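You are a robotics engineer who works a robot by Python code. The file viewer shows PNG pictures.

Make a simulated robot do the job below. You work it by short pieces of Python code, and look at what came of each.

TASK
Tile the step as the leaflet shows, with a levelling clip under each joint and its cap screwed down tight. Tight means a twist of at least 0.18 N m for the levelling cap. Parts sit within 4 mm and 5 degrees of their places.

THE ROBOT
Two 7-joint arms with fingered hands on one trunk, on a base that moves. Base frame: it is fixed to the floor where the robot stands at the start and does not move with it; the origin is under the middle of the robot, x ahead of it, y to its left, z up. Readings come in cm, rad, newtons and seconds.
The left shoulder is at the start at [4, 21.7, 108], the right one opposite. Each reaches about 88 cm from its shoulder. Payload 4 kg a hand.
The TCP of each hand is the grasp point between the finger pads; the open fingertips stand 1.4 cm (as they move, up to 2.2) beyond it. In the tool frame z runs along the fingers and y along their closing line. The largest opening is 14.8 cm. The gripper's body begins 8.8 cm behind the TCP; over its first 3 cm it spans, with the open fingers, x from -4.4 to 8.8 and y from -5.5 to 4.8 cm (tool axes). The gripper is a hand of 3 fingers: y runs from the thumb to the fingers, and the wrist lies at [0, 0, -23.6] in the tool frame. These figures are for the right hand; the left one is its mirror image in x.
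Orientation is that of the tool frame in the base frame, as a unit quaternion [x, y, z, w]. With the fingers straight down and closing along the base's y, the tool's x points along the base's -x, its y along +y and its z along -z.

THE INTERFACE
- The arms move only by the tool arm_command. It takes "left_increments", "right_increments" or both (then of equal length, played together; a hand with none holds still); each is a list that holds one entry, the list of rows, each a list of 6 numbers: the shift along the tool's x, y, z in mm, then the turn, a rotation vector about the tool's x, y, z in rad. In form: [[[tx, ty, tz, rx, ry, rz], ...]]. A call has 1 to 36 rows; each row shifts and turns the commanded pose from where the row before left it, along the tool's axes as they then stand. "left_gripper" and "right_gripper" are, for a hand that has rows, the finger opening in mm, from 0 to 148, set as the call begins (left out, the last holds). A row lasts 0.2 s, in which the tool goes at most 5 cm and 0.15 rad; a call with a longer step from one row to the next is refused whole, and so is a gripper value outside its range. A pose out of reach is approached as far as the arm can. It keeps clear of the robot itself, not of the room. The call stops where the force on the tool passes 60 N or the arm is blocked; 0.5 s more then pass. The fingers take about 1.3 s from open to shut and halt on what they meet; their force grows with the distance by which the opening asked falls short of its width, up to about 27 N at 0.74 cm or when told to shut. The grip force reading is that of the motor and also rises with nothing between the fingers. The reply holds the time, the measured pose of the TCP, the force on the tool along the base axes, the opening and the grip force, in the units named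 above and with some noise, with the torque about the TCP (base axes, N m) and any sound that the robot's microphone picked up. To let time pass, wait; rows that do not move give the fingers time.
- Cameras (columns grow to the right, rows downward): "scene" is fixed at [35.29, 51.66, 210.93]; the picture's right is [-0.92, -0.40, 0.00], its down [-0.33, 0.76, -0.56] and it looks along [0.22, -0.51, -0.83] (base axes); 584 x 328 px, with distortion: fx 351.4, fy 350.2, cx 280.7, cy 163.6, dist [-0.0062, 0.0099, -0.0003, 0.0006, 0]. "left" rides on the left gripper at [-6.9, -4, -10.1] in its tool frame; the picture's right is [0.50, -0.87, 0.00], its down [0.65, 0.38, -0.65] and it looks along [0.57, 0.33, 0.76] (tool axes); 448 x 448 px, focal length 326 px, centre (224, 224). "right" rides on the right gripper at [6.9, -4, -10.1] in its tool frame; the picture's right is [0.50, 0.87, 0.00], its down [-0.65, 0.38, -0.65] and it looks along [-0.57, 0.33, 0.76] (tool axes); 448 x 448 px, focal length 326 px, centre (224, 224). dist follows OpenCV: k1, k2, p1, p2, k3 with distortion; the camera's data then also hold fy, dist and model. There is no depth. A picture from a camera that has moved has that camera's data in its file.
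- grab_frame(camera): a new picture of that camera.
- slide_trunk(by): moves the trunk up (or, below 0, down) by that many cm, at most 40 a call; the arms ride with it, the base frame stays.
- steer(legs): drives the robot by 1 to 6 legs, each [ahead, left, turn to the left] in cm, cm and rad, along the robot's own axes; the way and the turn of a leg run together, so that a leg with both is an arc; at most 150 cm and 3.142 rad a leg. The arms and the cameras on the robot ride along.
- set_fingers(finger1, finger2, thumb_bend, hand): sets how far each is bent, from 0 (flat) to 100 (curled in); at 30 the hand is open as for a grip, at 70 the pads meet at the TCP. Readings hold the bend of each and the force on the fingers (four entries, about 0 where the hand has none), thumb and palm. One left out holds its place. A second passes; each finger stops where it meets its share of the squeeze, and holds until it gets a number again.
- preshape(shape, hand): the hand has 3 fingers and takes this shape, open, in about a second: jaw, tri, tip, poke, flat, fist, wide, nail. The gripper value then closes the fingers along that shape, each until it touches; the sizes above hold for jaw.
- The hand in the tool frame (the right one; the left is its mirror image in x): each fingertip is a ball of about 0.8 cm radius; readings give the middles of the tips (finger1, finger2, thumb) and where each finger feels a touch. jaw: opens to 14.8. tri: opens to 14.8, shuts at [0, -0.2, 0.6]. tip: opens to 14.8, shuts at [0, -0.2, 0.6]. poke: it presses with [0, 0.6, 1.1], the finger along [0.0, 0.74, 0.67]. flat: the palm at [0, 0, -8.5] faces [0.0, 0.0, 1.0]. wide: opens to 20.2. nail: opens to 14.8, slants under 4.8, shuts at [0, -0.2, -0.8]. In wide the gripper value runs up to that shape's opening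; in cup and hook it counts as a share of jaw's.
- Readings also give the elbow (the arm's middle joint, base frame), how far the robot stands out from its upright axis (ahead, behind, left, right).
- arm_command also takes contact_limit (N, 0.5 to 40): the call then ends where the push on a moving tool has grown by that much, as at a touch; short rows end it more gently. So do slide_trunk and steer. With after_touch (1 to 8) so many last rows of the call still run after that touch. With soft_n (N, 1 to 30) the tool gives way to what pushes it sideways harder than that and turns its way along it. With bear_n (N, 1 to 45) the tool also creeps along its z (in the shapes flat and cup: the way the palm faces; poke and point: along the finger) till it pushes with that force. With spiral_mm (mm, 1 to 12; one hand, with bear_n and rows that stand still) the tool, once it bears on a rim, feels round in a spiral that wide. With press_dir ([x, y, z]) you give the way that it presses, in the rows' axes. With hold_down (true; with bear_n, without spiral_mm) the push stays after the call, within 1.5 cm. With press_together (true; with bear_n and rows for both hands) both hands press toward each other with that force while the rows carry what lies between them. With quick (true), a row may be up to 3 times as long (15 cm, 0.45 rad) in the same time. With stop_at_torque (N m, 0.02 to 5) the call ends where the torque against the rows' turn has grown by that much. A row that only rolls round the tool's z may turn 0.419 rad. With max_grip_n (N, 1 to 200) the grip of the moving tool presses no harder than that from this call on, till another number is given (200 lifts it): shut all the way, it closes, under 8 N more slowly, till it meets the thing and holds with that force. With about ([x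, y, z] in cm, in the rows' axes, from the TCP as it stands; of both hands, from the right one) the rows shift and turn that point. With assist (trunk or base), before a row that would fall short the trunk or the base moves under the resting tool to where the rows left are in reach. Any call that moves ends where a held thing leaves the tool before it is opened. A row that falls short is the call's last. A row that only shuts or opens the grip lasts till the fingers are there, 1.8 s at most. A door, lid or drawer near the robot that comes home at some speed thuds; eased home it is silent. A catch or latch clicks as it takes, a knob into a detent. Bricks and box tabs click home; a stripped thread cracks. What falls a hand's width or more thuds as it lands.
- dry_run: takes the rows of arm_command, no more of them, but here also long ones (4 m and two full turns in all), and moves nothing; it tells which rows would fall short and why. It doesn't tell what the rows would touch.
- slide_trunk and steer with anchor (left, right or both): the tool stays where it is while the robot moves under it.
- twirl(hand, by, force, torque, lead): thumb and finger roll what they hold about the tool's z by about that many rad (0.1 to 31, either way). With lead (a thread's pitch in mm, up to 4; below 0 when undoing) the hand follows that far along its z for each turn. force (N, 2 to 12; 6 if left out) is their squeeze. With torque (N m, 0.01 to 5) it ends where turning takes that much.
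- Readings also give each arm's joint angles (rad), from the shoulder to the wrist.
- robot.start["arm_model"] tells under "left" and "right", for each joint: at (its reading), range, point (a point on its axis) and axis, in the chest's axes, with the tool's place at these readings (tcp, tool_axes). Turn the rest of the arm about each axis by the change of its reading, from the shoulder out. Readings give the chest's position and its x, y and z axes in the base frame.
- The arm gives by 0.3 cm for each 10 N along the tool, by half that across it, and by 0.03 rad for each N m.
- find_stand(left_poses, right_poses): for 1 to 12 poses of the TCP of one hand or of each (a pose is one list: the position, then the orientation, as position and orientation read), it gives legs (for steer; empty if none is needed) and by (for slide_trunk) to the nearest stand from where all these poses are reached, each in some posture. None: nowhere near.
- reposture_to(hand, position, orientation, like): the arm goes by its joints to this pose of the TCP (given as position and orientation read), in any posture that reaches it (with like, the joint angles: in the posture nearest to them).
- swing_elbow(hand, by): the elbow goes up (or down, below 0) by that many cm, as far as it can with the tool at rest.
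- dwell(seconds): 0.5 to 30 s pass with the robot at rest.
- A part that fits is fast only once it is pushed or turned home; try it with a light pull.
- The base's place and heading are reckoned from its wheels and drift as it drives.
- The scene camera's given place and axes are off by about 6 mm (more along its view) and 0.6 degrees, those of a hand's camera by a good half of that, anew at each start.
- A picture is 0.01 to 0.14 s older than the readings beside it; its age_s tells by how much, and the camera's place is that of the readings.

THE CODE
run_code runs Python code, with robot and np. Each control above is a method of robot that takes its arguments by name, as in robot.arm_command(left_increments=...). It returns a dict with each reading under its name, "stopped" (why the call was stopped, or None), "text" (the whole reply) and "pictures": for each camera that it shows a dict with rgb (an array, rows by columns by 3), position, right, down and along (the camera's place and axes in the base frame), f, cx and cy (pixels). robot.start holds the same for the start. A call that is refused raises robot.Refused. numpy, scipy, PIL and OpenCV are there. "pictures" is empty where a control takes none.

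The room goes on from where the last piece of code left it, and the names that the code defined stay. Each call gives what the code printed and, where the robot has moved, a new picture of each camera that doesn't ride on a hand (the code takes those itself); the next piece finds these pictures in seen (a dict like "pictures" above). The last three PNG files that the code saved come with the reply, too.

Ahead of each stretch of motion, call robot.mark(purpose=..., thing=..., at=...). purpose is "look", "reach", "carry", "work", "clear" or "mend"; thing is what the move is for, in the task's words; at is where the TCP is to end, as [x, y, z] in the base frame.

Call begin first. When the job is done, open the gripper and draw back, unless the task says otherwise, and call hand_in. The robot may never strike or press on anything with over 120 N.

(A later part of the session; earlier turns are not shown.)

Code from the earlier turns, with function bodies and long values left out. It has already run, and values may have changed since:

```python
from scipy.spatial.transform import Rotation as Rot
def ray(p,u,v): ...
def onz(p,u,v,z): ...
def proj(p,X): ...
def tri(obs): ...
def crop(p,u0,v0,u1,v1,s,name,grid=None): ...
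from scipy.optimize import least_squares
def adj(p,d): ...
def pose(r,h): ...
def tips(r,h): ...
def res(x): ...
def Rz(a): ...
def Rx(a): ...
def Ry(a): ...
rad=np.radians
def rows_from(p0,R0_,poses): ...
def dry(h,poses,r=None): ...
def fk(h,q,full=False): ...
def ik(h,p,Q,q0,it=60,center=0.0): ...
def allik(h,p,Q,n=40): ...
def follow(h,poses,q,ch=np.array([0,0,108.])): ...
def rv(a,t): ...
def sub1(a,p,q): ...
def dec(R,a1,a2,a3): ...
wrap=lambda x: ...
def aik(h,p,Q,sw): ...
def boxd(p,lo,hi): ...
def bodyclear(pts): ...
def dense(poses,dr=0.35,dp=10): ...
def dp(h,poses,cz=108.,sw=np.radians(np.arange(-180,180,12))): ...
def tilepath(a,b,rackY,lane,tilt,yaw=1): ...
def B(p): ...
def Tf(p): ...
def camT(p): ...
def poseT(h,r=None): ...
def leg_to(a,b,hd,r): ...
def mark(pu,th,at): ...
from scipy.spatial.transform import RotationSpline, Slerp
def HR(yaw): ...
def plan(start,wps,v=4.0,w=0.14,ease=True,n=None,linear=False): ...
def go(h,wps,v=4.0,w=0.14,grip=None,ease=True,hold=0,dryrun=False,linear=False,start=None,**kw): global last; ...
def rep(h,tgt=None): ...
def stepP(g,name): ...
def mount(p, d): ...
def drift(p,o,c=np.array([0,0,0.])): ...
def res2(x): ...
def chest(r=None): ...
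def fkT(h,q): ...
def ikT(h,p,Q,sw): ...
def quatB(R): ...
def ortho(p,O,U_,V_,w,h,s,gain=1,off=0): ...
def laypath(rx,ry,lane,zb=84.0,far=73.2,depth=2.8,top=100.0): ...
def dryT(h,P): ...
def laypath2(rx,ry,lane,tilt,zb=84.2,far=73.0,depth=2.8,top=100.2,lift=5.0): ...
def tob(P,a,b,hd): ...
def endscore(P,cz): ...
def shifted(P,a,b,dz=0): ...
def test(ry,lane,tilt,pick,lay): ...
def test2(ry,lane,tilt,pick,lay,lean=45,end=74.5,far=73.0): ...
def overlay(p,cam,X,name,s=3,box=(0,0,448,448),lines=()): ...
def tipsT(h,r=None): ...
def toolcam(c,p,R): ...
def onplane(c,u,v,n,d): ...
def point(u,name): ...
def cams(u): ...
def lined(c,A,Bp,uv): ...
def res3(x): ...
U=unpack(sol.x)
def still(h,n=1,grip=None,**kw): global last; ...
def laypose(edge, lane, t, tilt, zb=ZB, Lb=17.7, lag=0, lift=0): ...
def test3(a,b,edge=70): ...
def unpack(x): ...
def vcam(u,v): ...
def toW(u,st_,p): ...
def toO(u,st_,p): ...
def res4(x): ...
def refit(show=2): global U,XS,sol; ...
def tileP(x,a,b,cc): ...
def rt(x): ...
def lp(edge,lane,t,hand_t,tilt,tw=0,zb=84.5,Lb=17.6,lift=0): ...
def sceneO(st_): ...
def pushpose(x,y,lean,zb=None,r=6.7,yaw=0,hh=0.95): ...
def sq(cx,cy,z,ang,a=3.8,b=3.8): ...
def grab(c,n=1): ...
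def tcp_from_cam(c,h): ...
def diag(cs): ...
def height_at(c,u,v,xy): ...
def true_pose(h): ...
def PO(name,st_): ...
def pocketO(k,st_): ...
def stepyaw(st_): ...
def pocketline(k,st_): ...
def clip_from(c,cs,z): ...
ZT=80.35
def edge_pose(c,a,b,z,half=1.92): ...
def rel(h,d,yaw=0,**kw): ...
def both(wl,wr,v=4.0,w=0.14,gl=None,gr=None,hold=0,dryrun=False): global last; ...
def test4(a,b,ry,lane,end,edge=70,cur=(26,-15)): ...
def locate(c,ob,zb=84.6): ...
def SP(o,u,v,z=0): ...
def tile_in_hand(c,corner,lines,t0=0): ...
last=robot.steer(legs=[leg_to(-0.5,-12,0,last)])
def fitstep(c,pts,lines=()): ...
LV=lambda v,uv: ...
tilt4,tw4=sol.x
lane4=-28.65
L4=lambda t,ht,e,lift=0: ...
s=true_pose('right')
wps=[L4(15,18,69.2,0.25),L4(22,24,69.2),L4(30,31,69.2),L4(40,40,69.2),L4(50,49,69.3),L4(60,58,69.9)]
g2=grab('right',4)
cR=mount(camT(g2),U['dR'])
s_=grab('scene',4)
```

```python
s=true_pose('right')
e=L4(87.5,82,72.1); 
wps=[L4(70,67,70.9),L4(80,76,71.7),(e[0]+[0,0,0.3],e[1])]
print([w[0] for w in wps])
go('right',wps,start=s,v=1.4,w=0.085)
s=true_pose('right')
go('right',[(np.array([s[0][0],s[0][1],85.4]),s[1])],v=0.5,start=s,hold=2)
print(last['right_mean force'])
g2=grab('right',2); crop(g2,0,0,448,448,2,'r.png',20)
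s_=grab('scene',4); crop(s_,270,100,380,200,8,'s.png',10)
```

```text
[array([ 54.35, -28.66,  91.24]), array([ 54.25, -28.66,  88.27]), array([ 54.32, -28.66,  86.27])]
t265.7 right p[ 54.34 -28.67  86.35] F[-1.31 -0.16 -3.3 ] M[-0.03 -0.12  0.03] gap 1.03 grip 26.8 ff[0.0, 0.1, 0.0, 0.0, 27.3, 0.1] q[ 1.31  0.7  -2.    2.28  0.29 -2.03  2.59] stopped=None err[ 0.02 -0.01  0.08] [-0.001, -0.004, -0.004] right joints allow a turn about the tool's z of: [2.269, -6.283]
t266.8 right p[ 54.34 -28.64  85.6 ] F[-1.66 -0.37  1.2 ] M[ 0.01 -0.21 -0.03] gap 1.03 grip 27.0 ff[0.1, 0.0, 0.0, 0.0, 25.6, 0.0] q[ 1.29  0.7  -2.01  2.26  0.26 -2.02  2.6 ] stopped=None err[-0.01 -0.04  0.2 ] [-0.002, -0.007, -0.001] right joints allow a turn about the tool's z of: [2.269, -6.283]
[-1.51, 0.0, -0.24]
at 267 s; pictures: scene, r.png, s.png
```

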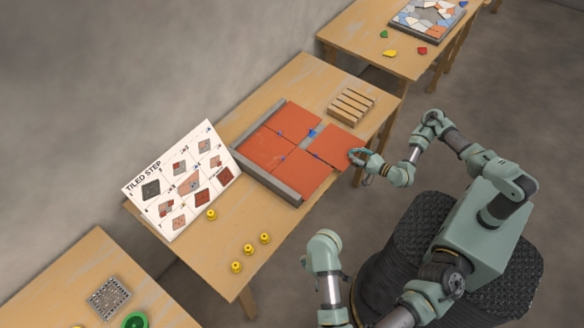

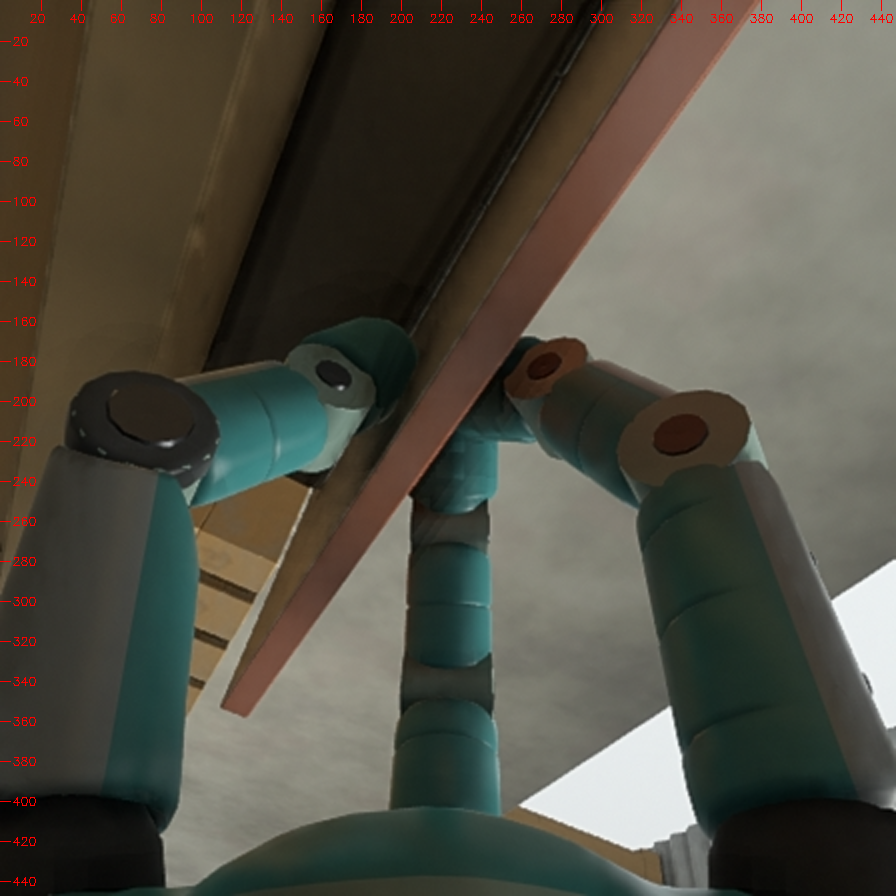

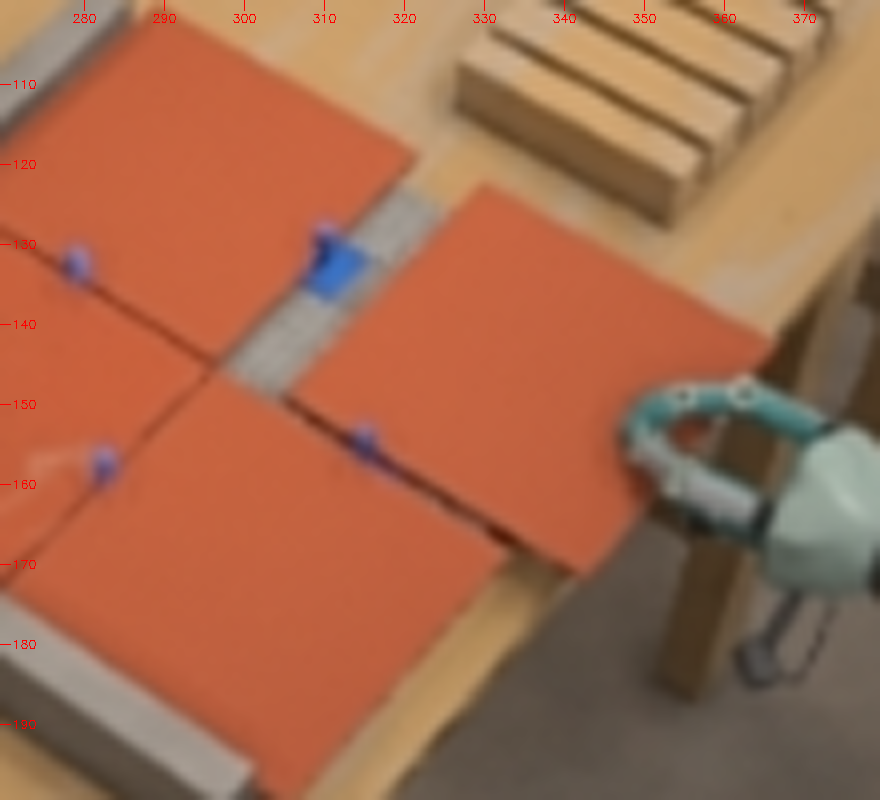

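```python
pp=pushpose(50.1,-28.7,45,hh=1.05)
mark('clear','last tile',[50.3,-28.65,85.6])
still('right',1,33)
s=true_pose('right')
go('right',[(s[0]+[-4.0,0,0.15],s[1])],v=2.0,start=s)
mark('reach','last tile',pp[0])
s=true_pose('right')
mid=((s[0]+pp[0])/2+[-1,0,1.2],Slerp([0,1],Rot.from_matrix([s[1],pp[1]]))(0.5).as_matrix())
go('right',[mid,pp],grip=120,start=s)
print(tipsT('right'))
g=grab('right',4); cR=mount(camT(g),U['dR']); crop(g,0,0,448,448,2,'r.png',40); crop(g,200,130,448,250,5,'a.png',10); crop(g,30,100,278,250,5,'b.png',10)
```

```text
t269.1 right p[ 54.35 -28.67  85.63] F[-0.45 -0.23  0.  ] M[ 0.   -0.01  0.01] gap 3.3 grip 0.0 ff[0.0, 0.1, 0.1, 0.0, 0.0, 0.1] q[ 1.29  0.7  -2.01  2.26  0.26 -2.02  2.6 ] stopped=None right joints allow a turn about the tool's z of: [2.269, -6.283]
[[2.13, 1.18, 0.67], [-2.12, 1.18, 0.58], [-0.05, -2.43, 0.6]] [61.0, 61.0, 61.0]
t270.4 right p[ 50.22 -28.66  85.59] F[ 0.1   0.76 -0.1 ] M[-0.05 -0.01 -0.01] gap 3.32 grip 0.1 ff[0.0, 0.1, 0.0, 0.1, 0.1, 0.0] q[ 1.21  0.72 -1.98  2.38  0.28 -2.18  2.6 ] stopped=None err[-0.1  -0.03 -0.15] [0.0, 0.013, -0.0] right joints allow a turn about the tool's z of: [2.269, -6.283]
t273.6 right p[ 52.13 -28.53  88.4 ] F[-0.3 -0.4  1. ] M[-0.01 -0.    0.  ] gap 11.78 grip 0.1 ff[0.1, 0.0, 0.0, 0.0, 0.0, 0.0] q[ 1.95  0.64 -2.18  2.31  1.13 -1.48  1.31] stopped=None err[0.07 0.17 0.02] [-0.001, -0.003, 0.005] right joints allow a turn about the tool's z of: [1.745, -4.538]
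[[ 50.1  -22.63  85.59]
 [ 57.29 -28.45  92.77]
 [ 50.15 -34.48  85.6 ]]
at 274 s; pictures: scene, r.png, a.png, b.png
```

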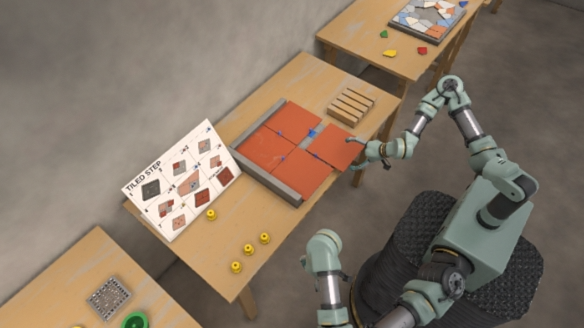

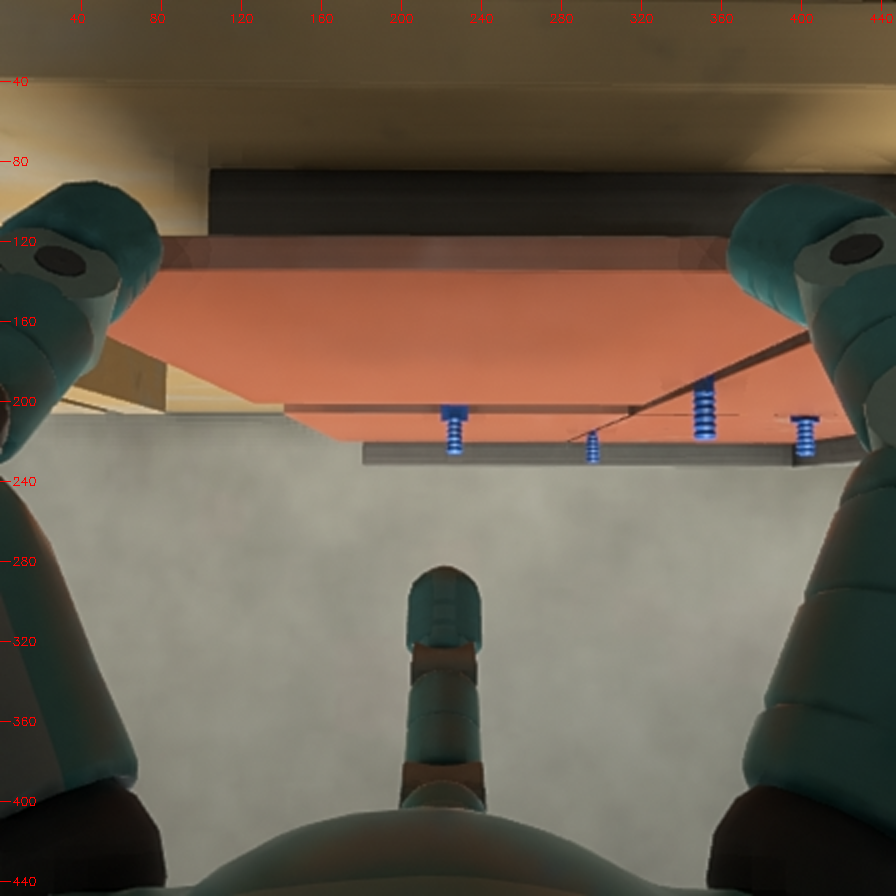

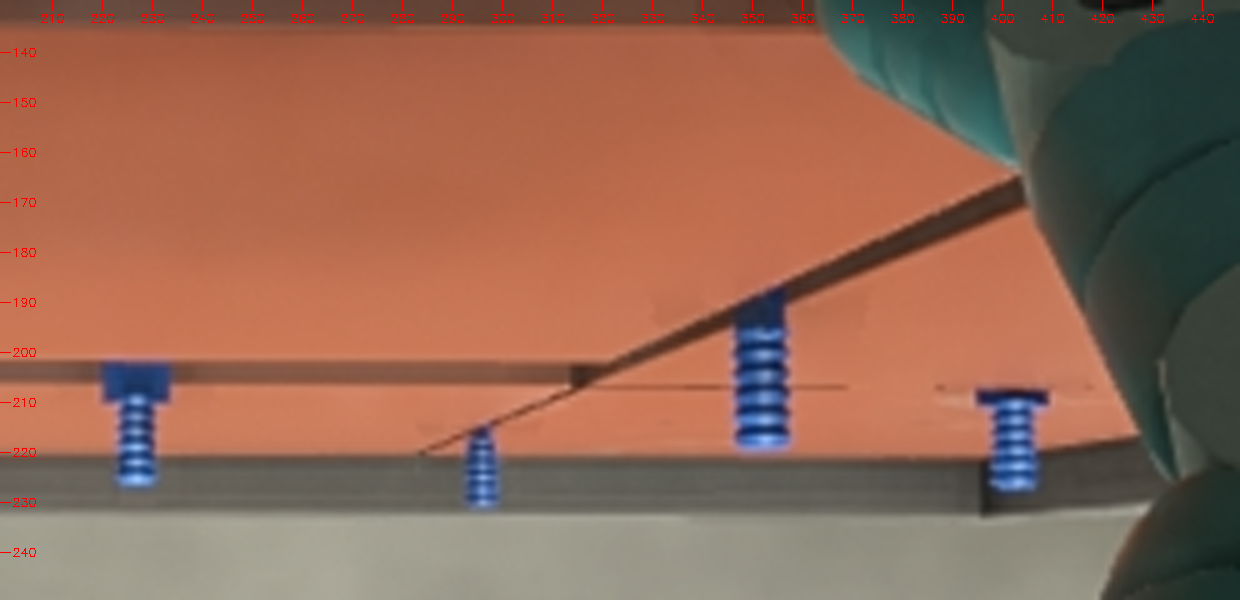

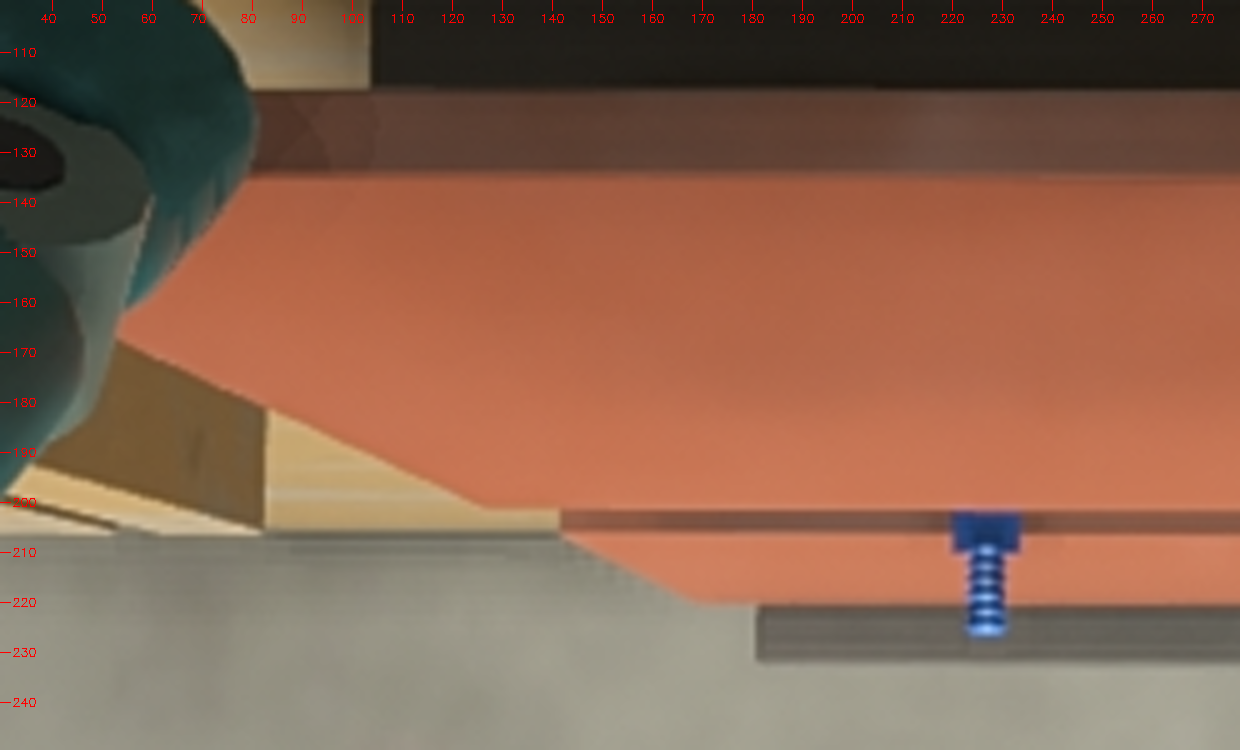

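```python
for z in (85.3,85.2):
  print(z)
  for nm,uv in dict(t4a=(403.5,164.5),t4b=(360,185.5),t4c=(323,201.8),t3a=(404.8,170.3),t3b=(360,189),t3c=(318,206.2),t4r=(127,201.3),t4r2=(54,167.7),t2r=(141.7,206.6),t2r2=(169,220),near=(220,135),nearL=(360,135),nearR=(85,134.8),stem=(227,206.2)).items(): print(nm,onz(cR,*uv,z))
```

```text
85.3
t4a [ 55.79 -18.99  85.3 ]
t4b [ 61.86 -18.7   85.3 ]
t4c [ 70.62 -18.6   85.3 ]
t3a [ 57.11 -18.17  85.3 ]
t3b [ 63.29 -18.08  85.3 ]
t3c [ 74.22 -18.02  85.3 ]
t4r [ 70.89 -37.89  85.3 ]
t4r2 [ 56.94 -37.96  85.3 ]
t2r [ 75.3  -37.51  85.3 ]
t2r2 [ 94.78 -37.55  85.3 ]
near [ 51.36 -28.67  85.3 ]
nearL [ 51.26 -23.24  85.3 ]
nearR [ 51.44 -33.95  85.3 ]
stem [ 74.58 -27.96  85.3 ]
85.2
t4a [ 56.19 -18.76  85.2 ]
t4b [ 62.39 -18.47  85.2 ]
t4c [ 71.36 -18.37  85.2 ]
t3a [ 57.54 -17.93  85.2 ]
t3b [ 63.86 -17.84  85.2 ]
t3c [ 75.04 -17.77  85.2 ]
t4r [ 71.64 -38.11  85.2 ]
t4r2 [ 57.36 -38.17  85.2 ]
t2r [ 76.15 -37.72  85.2 ]
t2r2 [ 96.08 -37.76  85.2 ]
near [ 51.65 -28.67  85.2 ]
nearL [ 51.54 -23.11  85.2 ]
nearR [ 51.73 -34.07  85.2 ]
stem [ 75.41 -27.95  85.2 ]
at 274 s; pictures: none, as the robot has not moved
```

```python
p0=pushpose(50.8,-28.6,45,hh=1.0,yaw=0.2); p1=pushpose(54.3,-28.05,45,hh=1.0,yaw=0.2); p2=pushpose(55.45,-27.9,45,hh=1.0,yaw=0.2)
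mark('work','last tile',p2[0])
s=true_pose('right')
go('right',[p0,p1,p2],v=0.6,start=s,hold=2,contact_limit=10,linear=True)
print(last['right_mean force'],tipsT('right'))
g=grab('right',4); cR=mount(camT(g),U['dR']); crop(g,200,130,448,250,5,'a.png',10); crop(g,30,100,278,250,5,'b.png',10)
```

```text
t276.4 right p[ 57.33 -28.03  88.32] F[-2.39 -0.36  0.9 ] M[-0.04  0.08 -0.06] gap 12.01 grip 0.0 ff[0.8, 0.1, 0.0, 0.0, 1.7, 0.1] q[ 1.92  0.61 -2.15  2.12  1.14 -1.35  1.14] stopped=None err[-0.08 -0.14 -0.01] [-0.001, 0.002, -0.002] right joints allow a turn about the tool's z of: [2.094, -4.363]
[-2.76, -0.17, 0.41] [[ 55.36 -22.13  85.52]
 [ 62.51 -27.96  92.66]
 [ 55.31 -33.97  85.53]]
at 276 s; pictures: scene, a.png, b.png
```

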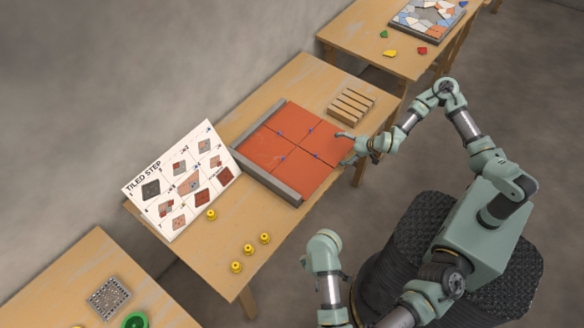

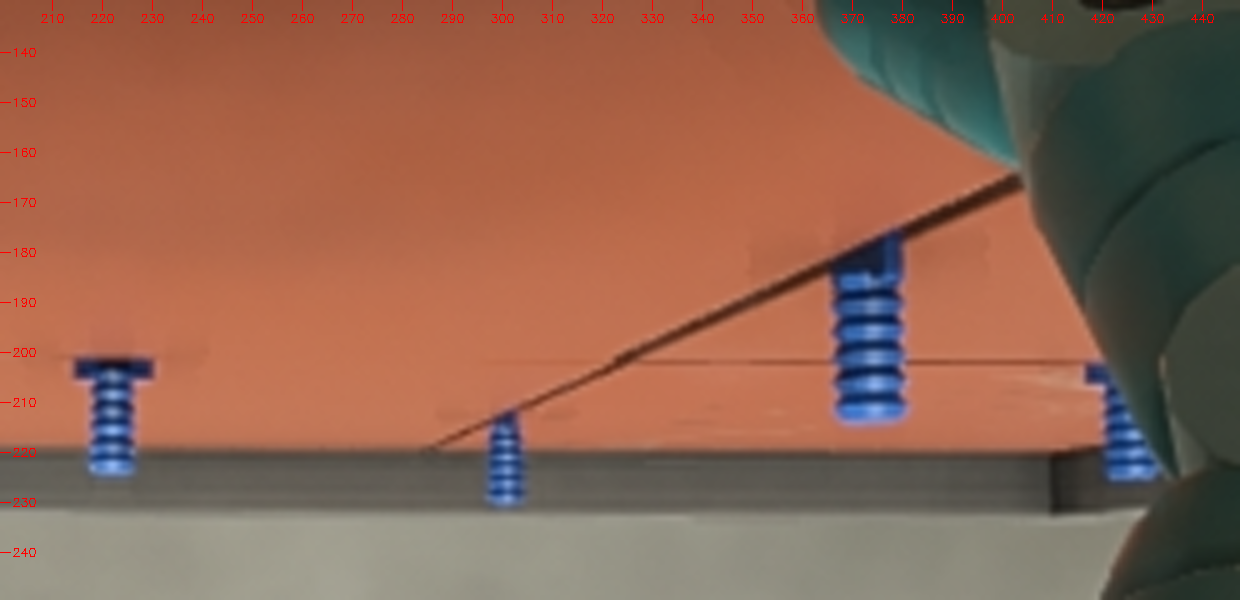

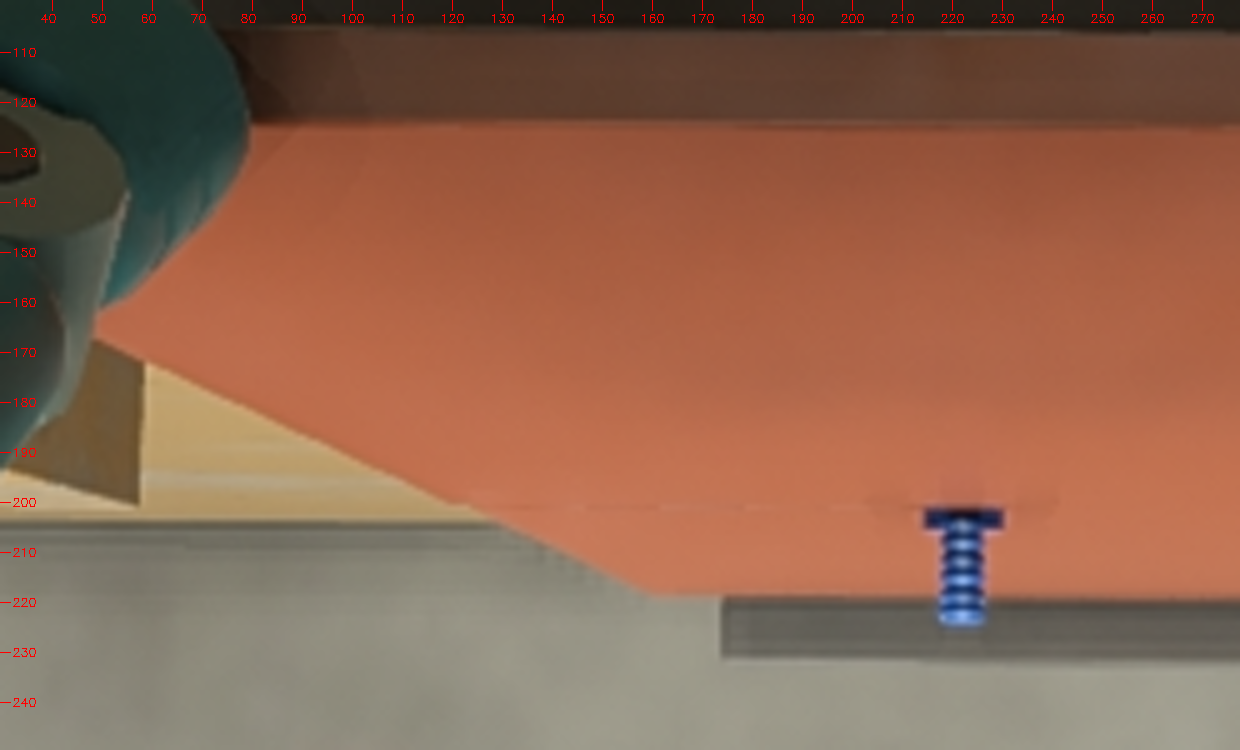

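```python
rel('right',[0.45,0.15,0],v=0.2,hold=3,contact_limit=6)
print(last['right_mean force'],tipsT('right'))
g=grab('right',4); cR=mount(camT(g),U['dR']); crop(g,200,130,448,250,5,'a.png',10); crop(g,30,100,278,250,5,'b.png',10)
```

```text
t277.8 right p[ 57.38 -27.93  88.13] F[-3.78 -0.24 -0.6 ] M[-0.09  0.09 -0.03] gap 12.05 grip 0.1 ff[1.4, 0.1, 0.1, 0.0, 2.1, 0.0] q[ 1.92  0.6  -2.14  2.1   1.16 -1.34  1.12] stopped=stopped in row 5 (right hand): the force on the tool changed by as much as was asked; the commanded pose now lies on the row's line, as far along as the tool got err[-0.33 -0.16 -0.17] [0.0, 0.011, 0.002] right joints allow a turn about the tool's z of: [2.094, -4.363] stopped in row 5 (right hand): the force on the tool changed by as much as was asked; the commanded pose now lies on the row's line, as far along as the tool got
Traceback (most recent call last):
  File "code151", line 2, in <module>
    print(last['right_mean force'],tipsT('right'))
          ~~~~^^^^^^^^^^^^^^^^^^^^
KeyError: 'right_mean force'
at 278 s; pictures: scene
```

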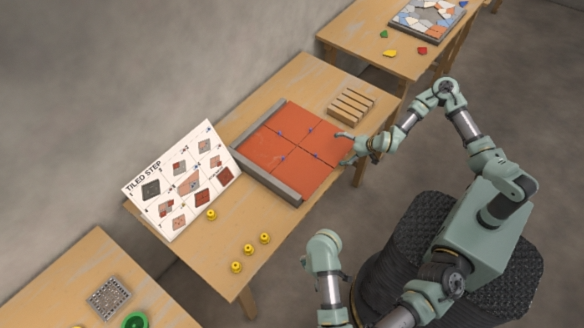

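```python
g=grab('right',4); cR=mount(camT(g),U['dR']); crop(g,270,140,448,240,7,'a.png',10); crop(g,30,100,278,250,5,'b.png',10)
```

```text
at 278 s; pictures: a.png, b.png
```

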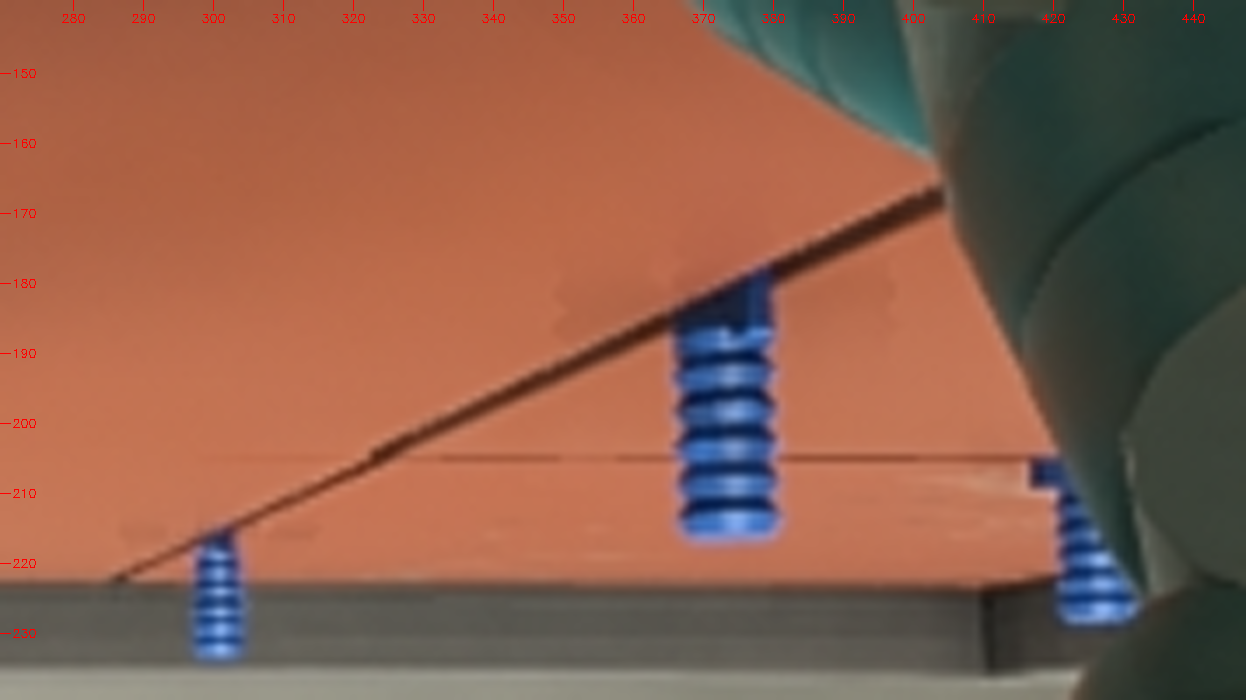

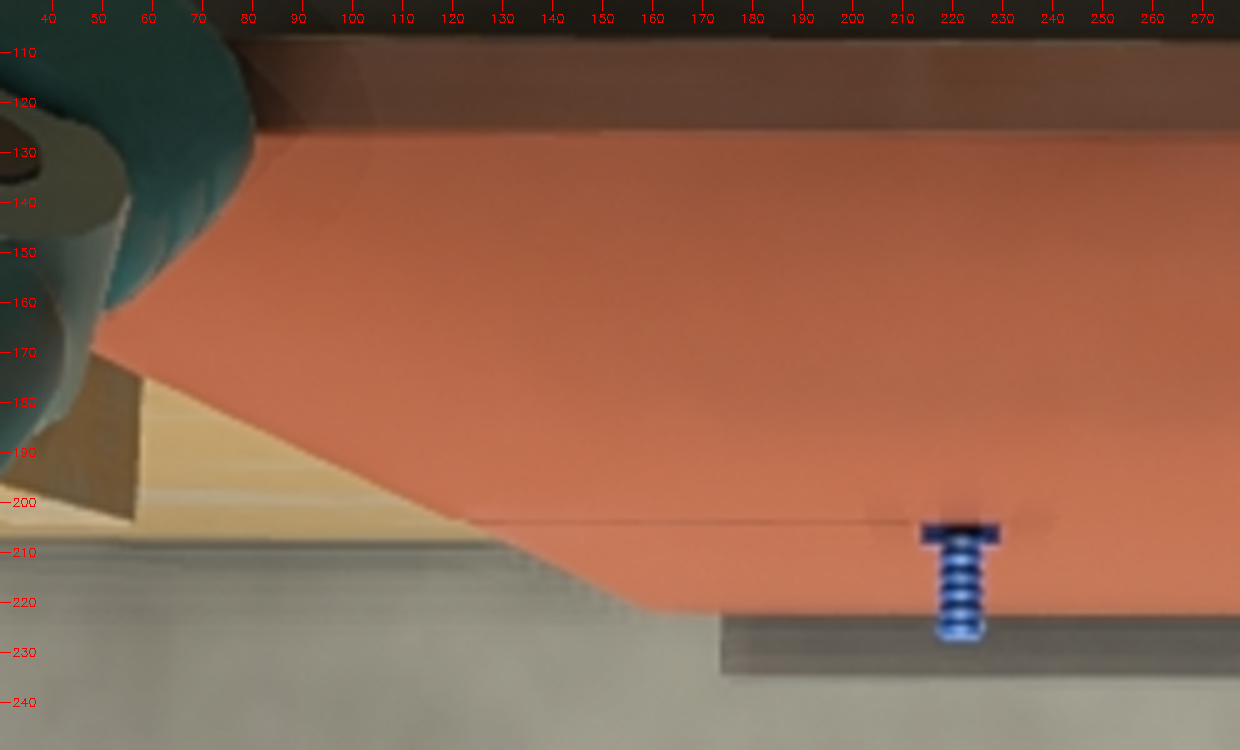

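```python
s=true_pose('right')
Rp=Rx(rad(30))@HR(55)
sl=Slerp([0,1],Rot.from_matrix([s[1],Rp]))
wps=[(s[0]+[-2.5,0,1.5],s[1]),(np.array([50,-38,95.]),sl(0.4).as_matrix()),(np.array([44.0,-52.0,100.]),Rp)]
go('right',wps,start=s,dryrun=True)
print(leg_to(26,-15,0,last))
```

```text
13 every row is in reach
right fingertips at the last pose, as now bent (base frame): [[21.7, -62.6, 98.0], [30.4, -56.4, 102.8], [32.7, -66.6, 97.5]]
[26.876027206100396, -3.218357841313369, -0.0017620218151040423]
at 278 s; pictures: scene
```

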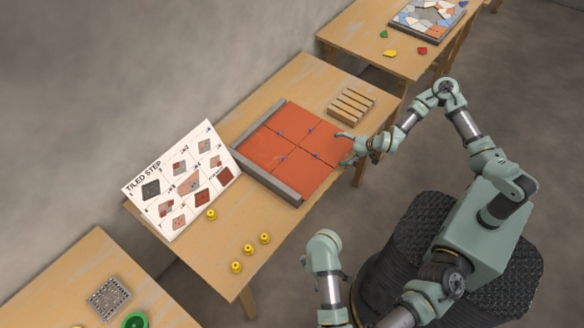

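```python
mark('clear','last tile',wps[-1][0])
go('right',wps,start=s)
mark('reach','first levelling cap',[61,24,99])
last=robot.steer(legs=[leg_to(26,-15,0,last)]); rep('left'); rep('right'); print(last['robot x, y, heading'])
g=grab('left',4); cL=mount(camT(g),U['dL']); crop(g,0,0,448,448,2,'l.png',40); crop(g,170,20,430,140,4,'a.png',10)
g2=grab('right',4); cR=mount(camT(g2),U['dR']); crop(g2,0,0,448,448,2,'r.png',40)
tp=tcp_from_cam(camT(g),'left'); print(tp)
```

```text
t282.4 right p[ 44.06 -52.16  99.97] F[ 0.15 -0.89 -0.5 ] M[ 0.04 -0.01  0.01] gap 11.97 grip 0.0 ff[0.0, 0.0, 0.0, 0.0, 0.1, 0.0] q[ 1.78  1.25 -1.45  1.47  2.86 -2.14 -1.43] stopped=None err[ 0.06 -0.16 -0.03] [0.003, -0.011, 0.001] right joints allow a turn about the tool's z of: [4.538, -1.571]
t284.8 left p[61.2  24.11 99.05] F[ 0.76 -0.1  -0.4 ] M[ 0.02 -0.02  0.  ] gap 5.15 grip 0.1 ff[0.1, 0.1, 0.1, 0.0, 0.1, 0.1] q[ 2.17  1.34 -1.74  2.11 -2.1   2.34  2.12] stopped=None
t284.8 right p[ 71.44 -55.59  99.78] F[ 0.04 -0.51  0.5 ] M[-0.02  0.03 -0.01] gap 11.97 grip 0.0 ff[0.0, 0.0, 0.0, 0.0, 0.0, 0.1] q[ 1.78  1.25 -1.45  1.48  2.86 -2.14 -1.43] stopped=None
[21.72, -22.02, -0.275]
(array([61.22, 24.  , 99.06]), array([[ 0.82,  0.57,  0.01],
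       [ 0.57, -0.82, -0.  ],
       [ 0.  ,  0.  , -1.  ]]))
at 285 s; pictures: scene, l.png, a.png, r.png
```

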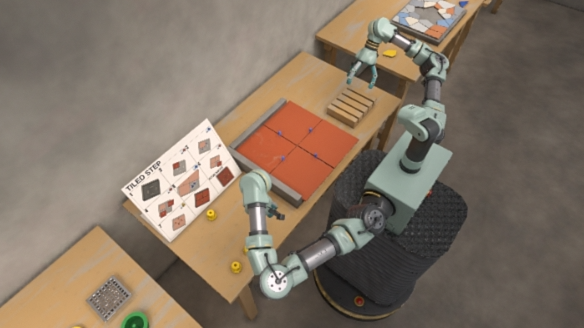

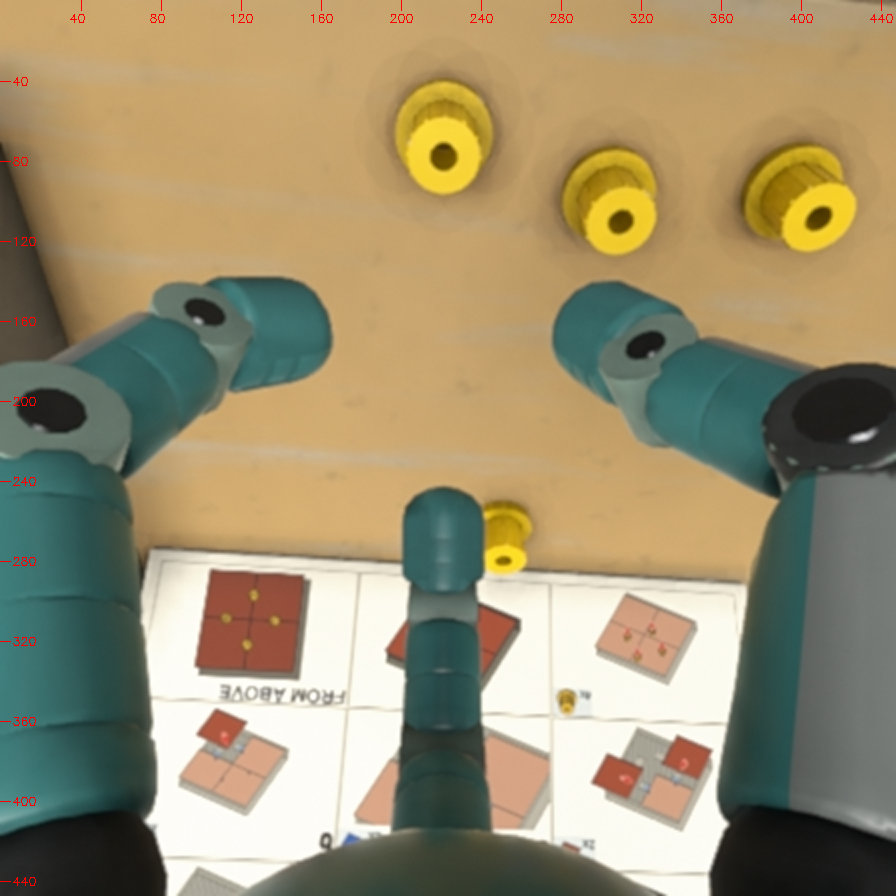

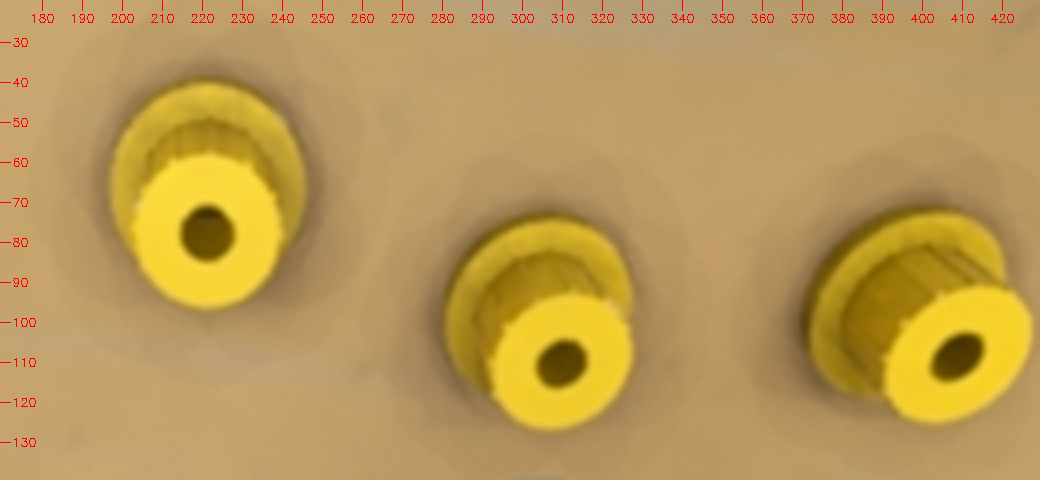

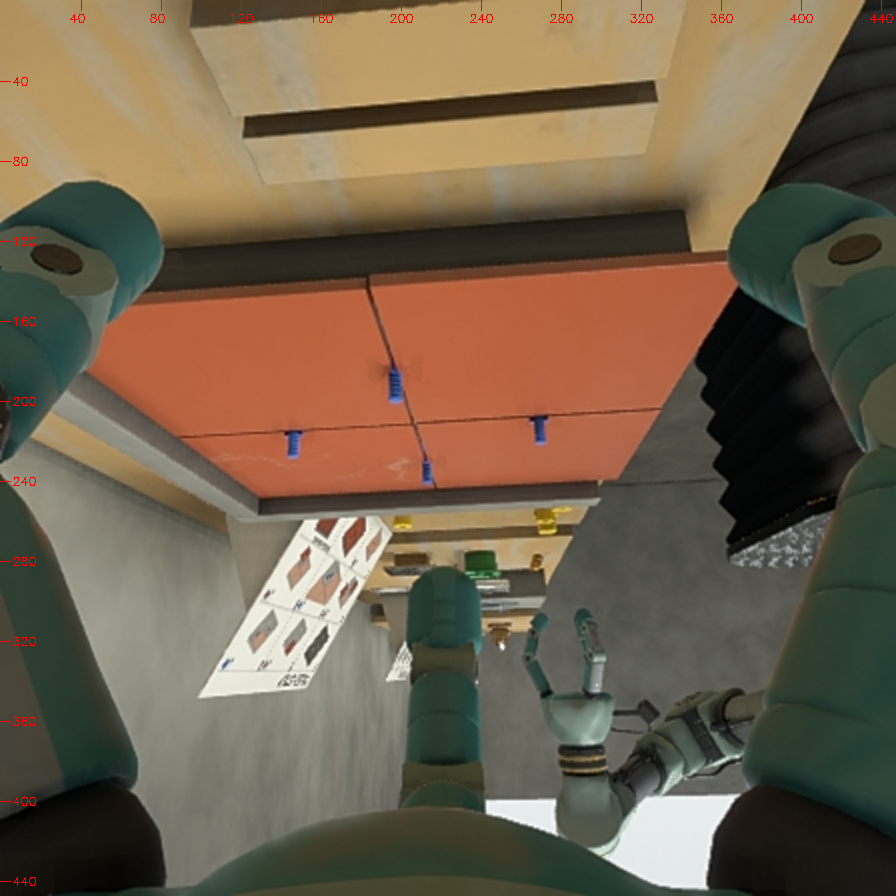

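```python
g2ref=g2; cRref=cR
capsF={nm:onz(cL,*uv,ZT+3.35) for nm,uv in dict(B=(221.5,77.7),C=(310,110.2),D=(408.8,108.5),A=(252,280)).items()}; print(capsF)
stemsR={nm:onz(cR,*uv,87.45) for nm,uv in dict(R=(197.5,200),F=(146.7,227),N=(270.5,220.5),L=(213,240)).items()}; print(stemsR)
cb=capsF['B']
mark('reach','first levelling cap',[cb[0],cb[1],83.0])
go('left',[(np.array([cb[0],cb[1],87.3]),HR(215))],start=tp,v=3.0)
g=grab('left',4); cL=mount(camT(g),U['dL']); crop(g,140,70,310,240,5,'a.png',10)
tp=tcp_from_cam(camT(g),'left'); print(tp)
```

```text
{'B': array([60.79, 23.9 , 83.7 ]), 'C': array([62.63, 31.26, 83.7 ]), 'D': array([61.76, 39.16, 83.7 ]), 'A': array([84.26, 29.76, 83.7 ])}
{'R': array([ 76.38, -28.08,  87.45]), 'F': array([ 86.24, -18.26,  87.45]), 'N': array([ 66.06, -17.94,  87.45]), 'L': array([76.36, -8.47, 87.45])}
t286.3 left p[60.72 24.09 87.36] F[ 0.78 -0.19 -1.1 ] M[ 0.02 -0.01  0.01] gap 5.15 grip 0.1 ff[0.1, 0.1, 0.1, 0.1, 0.0, 0.0] q[ 1.85  1.42 -1.78  2.23 -2.13  1.95  2.36] stopped=None err[-0.07  0.19  0.06] [-0.0, -0.004, -0.003] left joints allow a turn about the tool's z of: [5.411, -0.698]
(array([60.82, 23.88, 87.23]), array([[ 0.82,  0.57,  0.  ],
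       [ 0.57, -0.82,  0.  ],
       [ 0.  , -0.  , -1.  ]]))
at 286 s; pictures: scene, a.png
```

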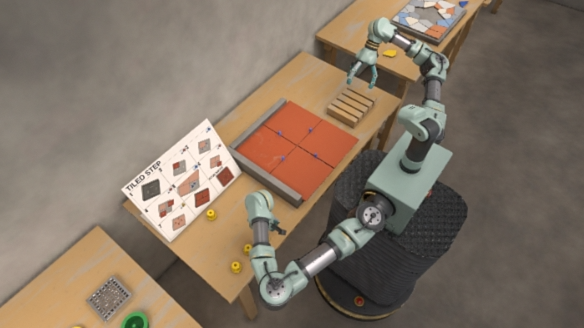

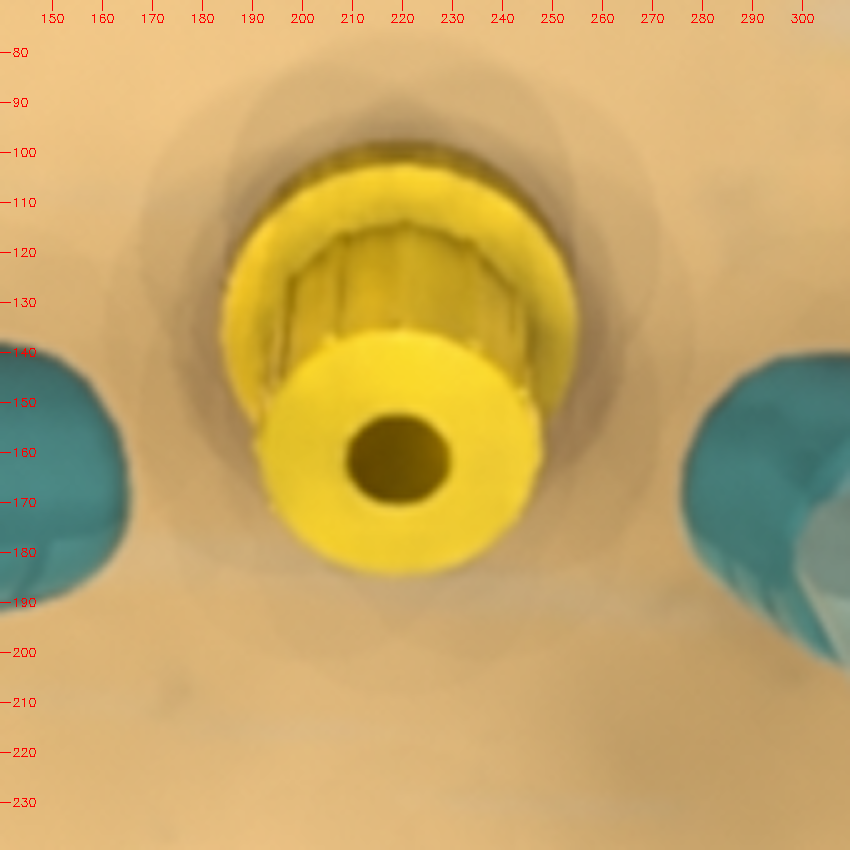

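```python
def circ_res(c,C,r,uvs):
    return [np.linalg.norm(onz(c,*uv,C[2])[:2]-C[:2])-r for uv in uvs]
def f(x):
    X,Y,h,rb,rf,hf=x
    return np.r_[circ_res(cL,np.array([X,Y,ZT+h]),rb,[(219.3,135.5),(219.3,184.7),(190.7,159),(248.2,159)]),onz(cL,219.4,161.4,ZT+h)[:2]-[X,Y],
      circ_res(cL,np.array([X,Y,ZT]),rf,[(220,97.5)]),circ_res(cL,np.array([X,Y,ZT+hf]),rf,[(220,102),(184,135),(255,135)]),circ_res(cL,np.array([X,Y,ZT+hf]),rb,[(220,114.3)])]
s=least_squares(f,[60.8,23.9,3.3,1.5,2.1,0.4]); print(s.x,s.fun.round(2))
print('hole dia',np.linalg.norm(onz(cL,208.8,161.4,ZT+s.x[2])-onz(cL,229.9,161.4,ZT+s.x[2])))
print('tool axis px',proj(cL,[tp[0]+tp[1]@[0,0,z] for z in (-1,0,0.6,2,3.5)]))
print('tips px',proj(cL,[tp[0]+tp[1]@t for t in np.array(last['left_fingertips'])]),last['left_fingertips'])
capfit=s.x
```

```text
[60.79 23.77  3.25  1.39  1.97  0.73] [-0.02 -0.01  0.03  0.03 -0.   -0.   -0.    0.03 -0.01 -0.02 -0.03]
hole dia 1.0435959973976023
tool axis px [[221.33 223.02]
 [221.38 207.22]
 [221.41 198.56]
 [221.47 180.43]
 [221.52 163.66]]
tips px [[145.05 164.33]
 [220.78 253.46]
 [296.01 164.33]] [[-2.92, 1.77, 0.6], [2.88, 1.69, 0.6], [0.0, -3.37, 0.58]]
at 286 s; pictures: none, as the robot has not moved
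```

```python
go('left',[(np.array([capfit[0],capfit[1],83.0]),HR(215))],start=tp,v=1.6)
still('left',5,0,max_grip_n=12)
g=grab('left',4); cL=mount(camT(g),U['dL']); crop(g,140,100,310,270,5,'a.png',10)
tp=tcp_from_cam(camT(g),'left'); print(tp)
```

```text
t287.5 left p[60.69 23.89 83.07] F[0.43 0.33 0.9 ] M[ 0.02  0.03 -0.01] gap 5.15 grip 0.0 ff[0.0, 0.0, 0.0, 0.1, 0.1, 0.1] q[ 1.74  1.42 -1.81  2.24 -2.16  1.8   2.44] stopped=None err[-0.1   0.11  0.07] [-0.001, -0.003, -0.002] left joints allow a turn about the tool's z of: [5.411, -0.524]
t289.9 left p[60.68 23.87 83.06] F[-0.32  0.01  0.1 ] M[-0.02  0.04  0.  ] gap 2.31 grip 8.3 ff[8.0, 7.0, 0.0, 0.0, 7.5, 0.1] q[ 1.74  1.42 -1.81  2.24 -2.16  1.8   2.44] stopped=None left joints allow a turn about the tool's z of: [5.411, -0.524]
[[-1.79, 0.99, 0.51], [1.72, 0.96, 0.54], [-0.11, -1.75, 0.46]] [64.0, 64.0, 64.0]
(array([60.7, 23.8, 83. ]), array([[ 0.82,  0.57,  0.  ],
       [ 0.57, -0.82,  0.  ],
       [ 0.  , -0.  , -1.  ]]))
at 290 s; pictures: scene, a.png
```

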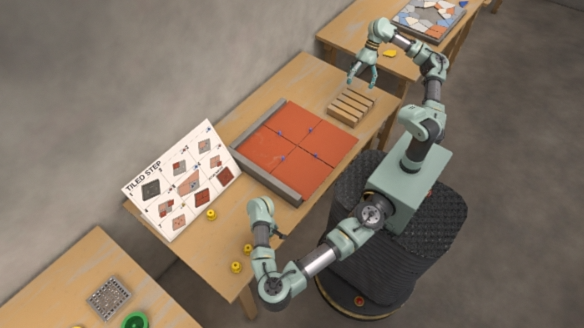

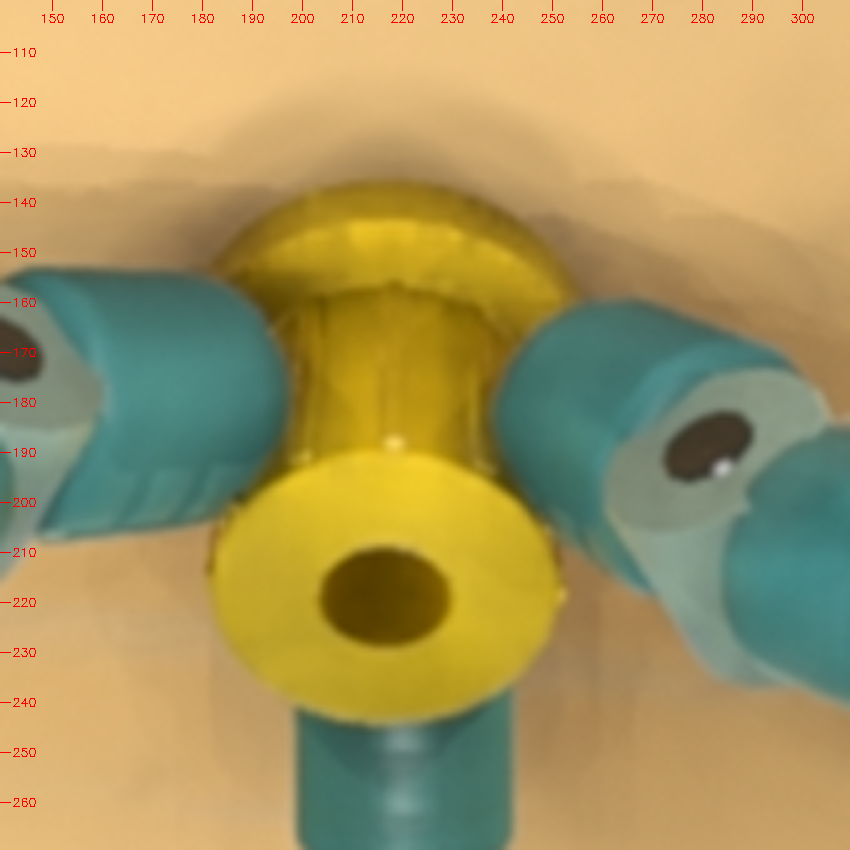

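```python
def inhand(c,tp,uv,zt):
    n=tp[1][:,2]; X=onplane(c,*uv,n,n@(tp[0]+n*zt)); return tp[1].T@(X-tp[0])
ch=inhand(cL,tp,(216.7,218.9),tp[0][2]-(ZT+3.25)); print(ch)
zcb=tp[0][2]-ZT; print('cap bottom below TCP',zcb)
mark('carry','first levelling cap',[76.5,-7.85,89.0])
wps=[(tp[0]+[0,0,4],tp[1]),(np.array([64,17,93.]),HR(215)),(np.array([77.0,-6.3,94.8]),HR(215))]
go('left',wps,start=tp,dryrun=True)
go('left',wps,start=tp,v=3.5)
g=grab('left',4); cL=mount(camT(g),U['dL']); crop(g,0,0,448,448,2,'l.png',20); crop(g,140,80,310,250,5,'a.png',10)
tp=tcp_from_cam(camT(g),'left'); print(tp,last['left_fingertips'])
```

```text
[ 0.02  0.22 -0.6 ]
cap bottom below TCP 2.652580203714777
12 every row is in reach
left fingertips at the last pose, as now bent (base frame): [[71.1, -28.4, 94.4], [74.4, -27.3, 94.4], [71.9, -25.3, 94.4]]
t293.0 left p[77.07 -6.12 94.98] F[-0.13 -1.39 -0.4 ] M[ 0.01  0.01 -0.01] gap 2.3 grip 8.4 ff[7.7, 6.5, 0.1, 0.0, 7.0, 0.1] q[ 1.84  0.42 -1.63  1.63 -1.97  1.96  2.74] stopped=None err[0.07 0.18 0.18] [0.001, -0.002, -0.002] left joints allow a turn about the tool's z of: [5.76, -0.698]
(array([77.09, -6.26, 94.87]), array([[ 0.82,  0.57, -0.  ],
       [ 0.57, -0.82,  0.  ],
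       [ 0.  , -0.  , -1.  ]])) [[-1.71, 0.97, 0.51], [1.72, 0.96, 0.54], [-0.11, -1.75, 0.46]]
at 293 s; pictures: scene, l.png, a.png
```

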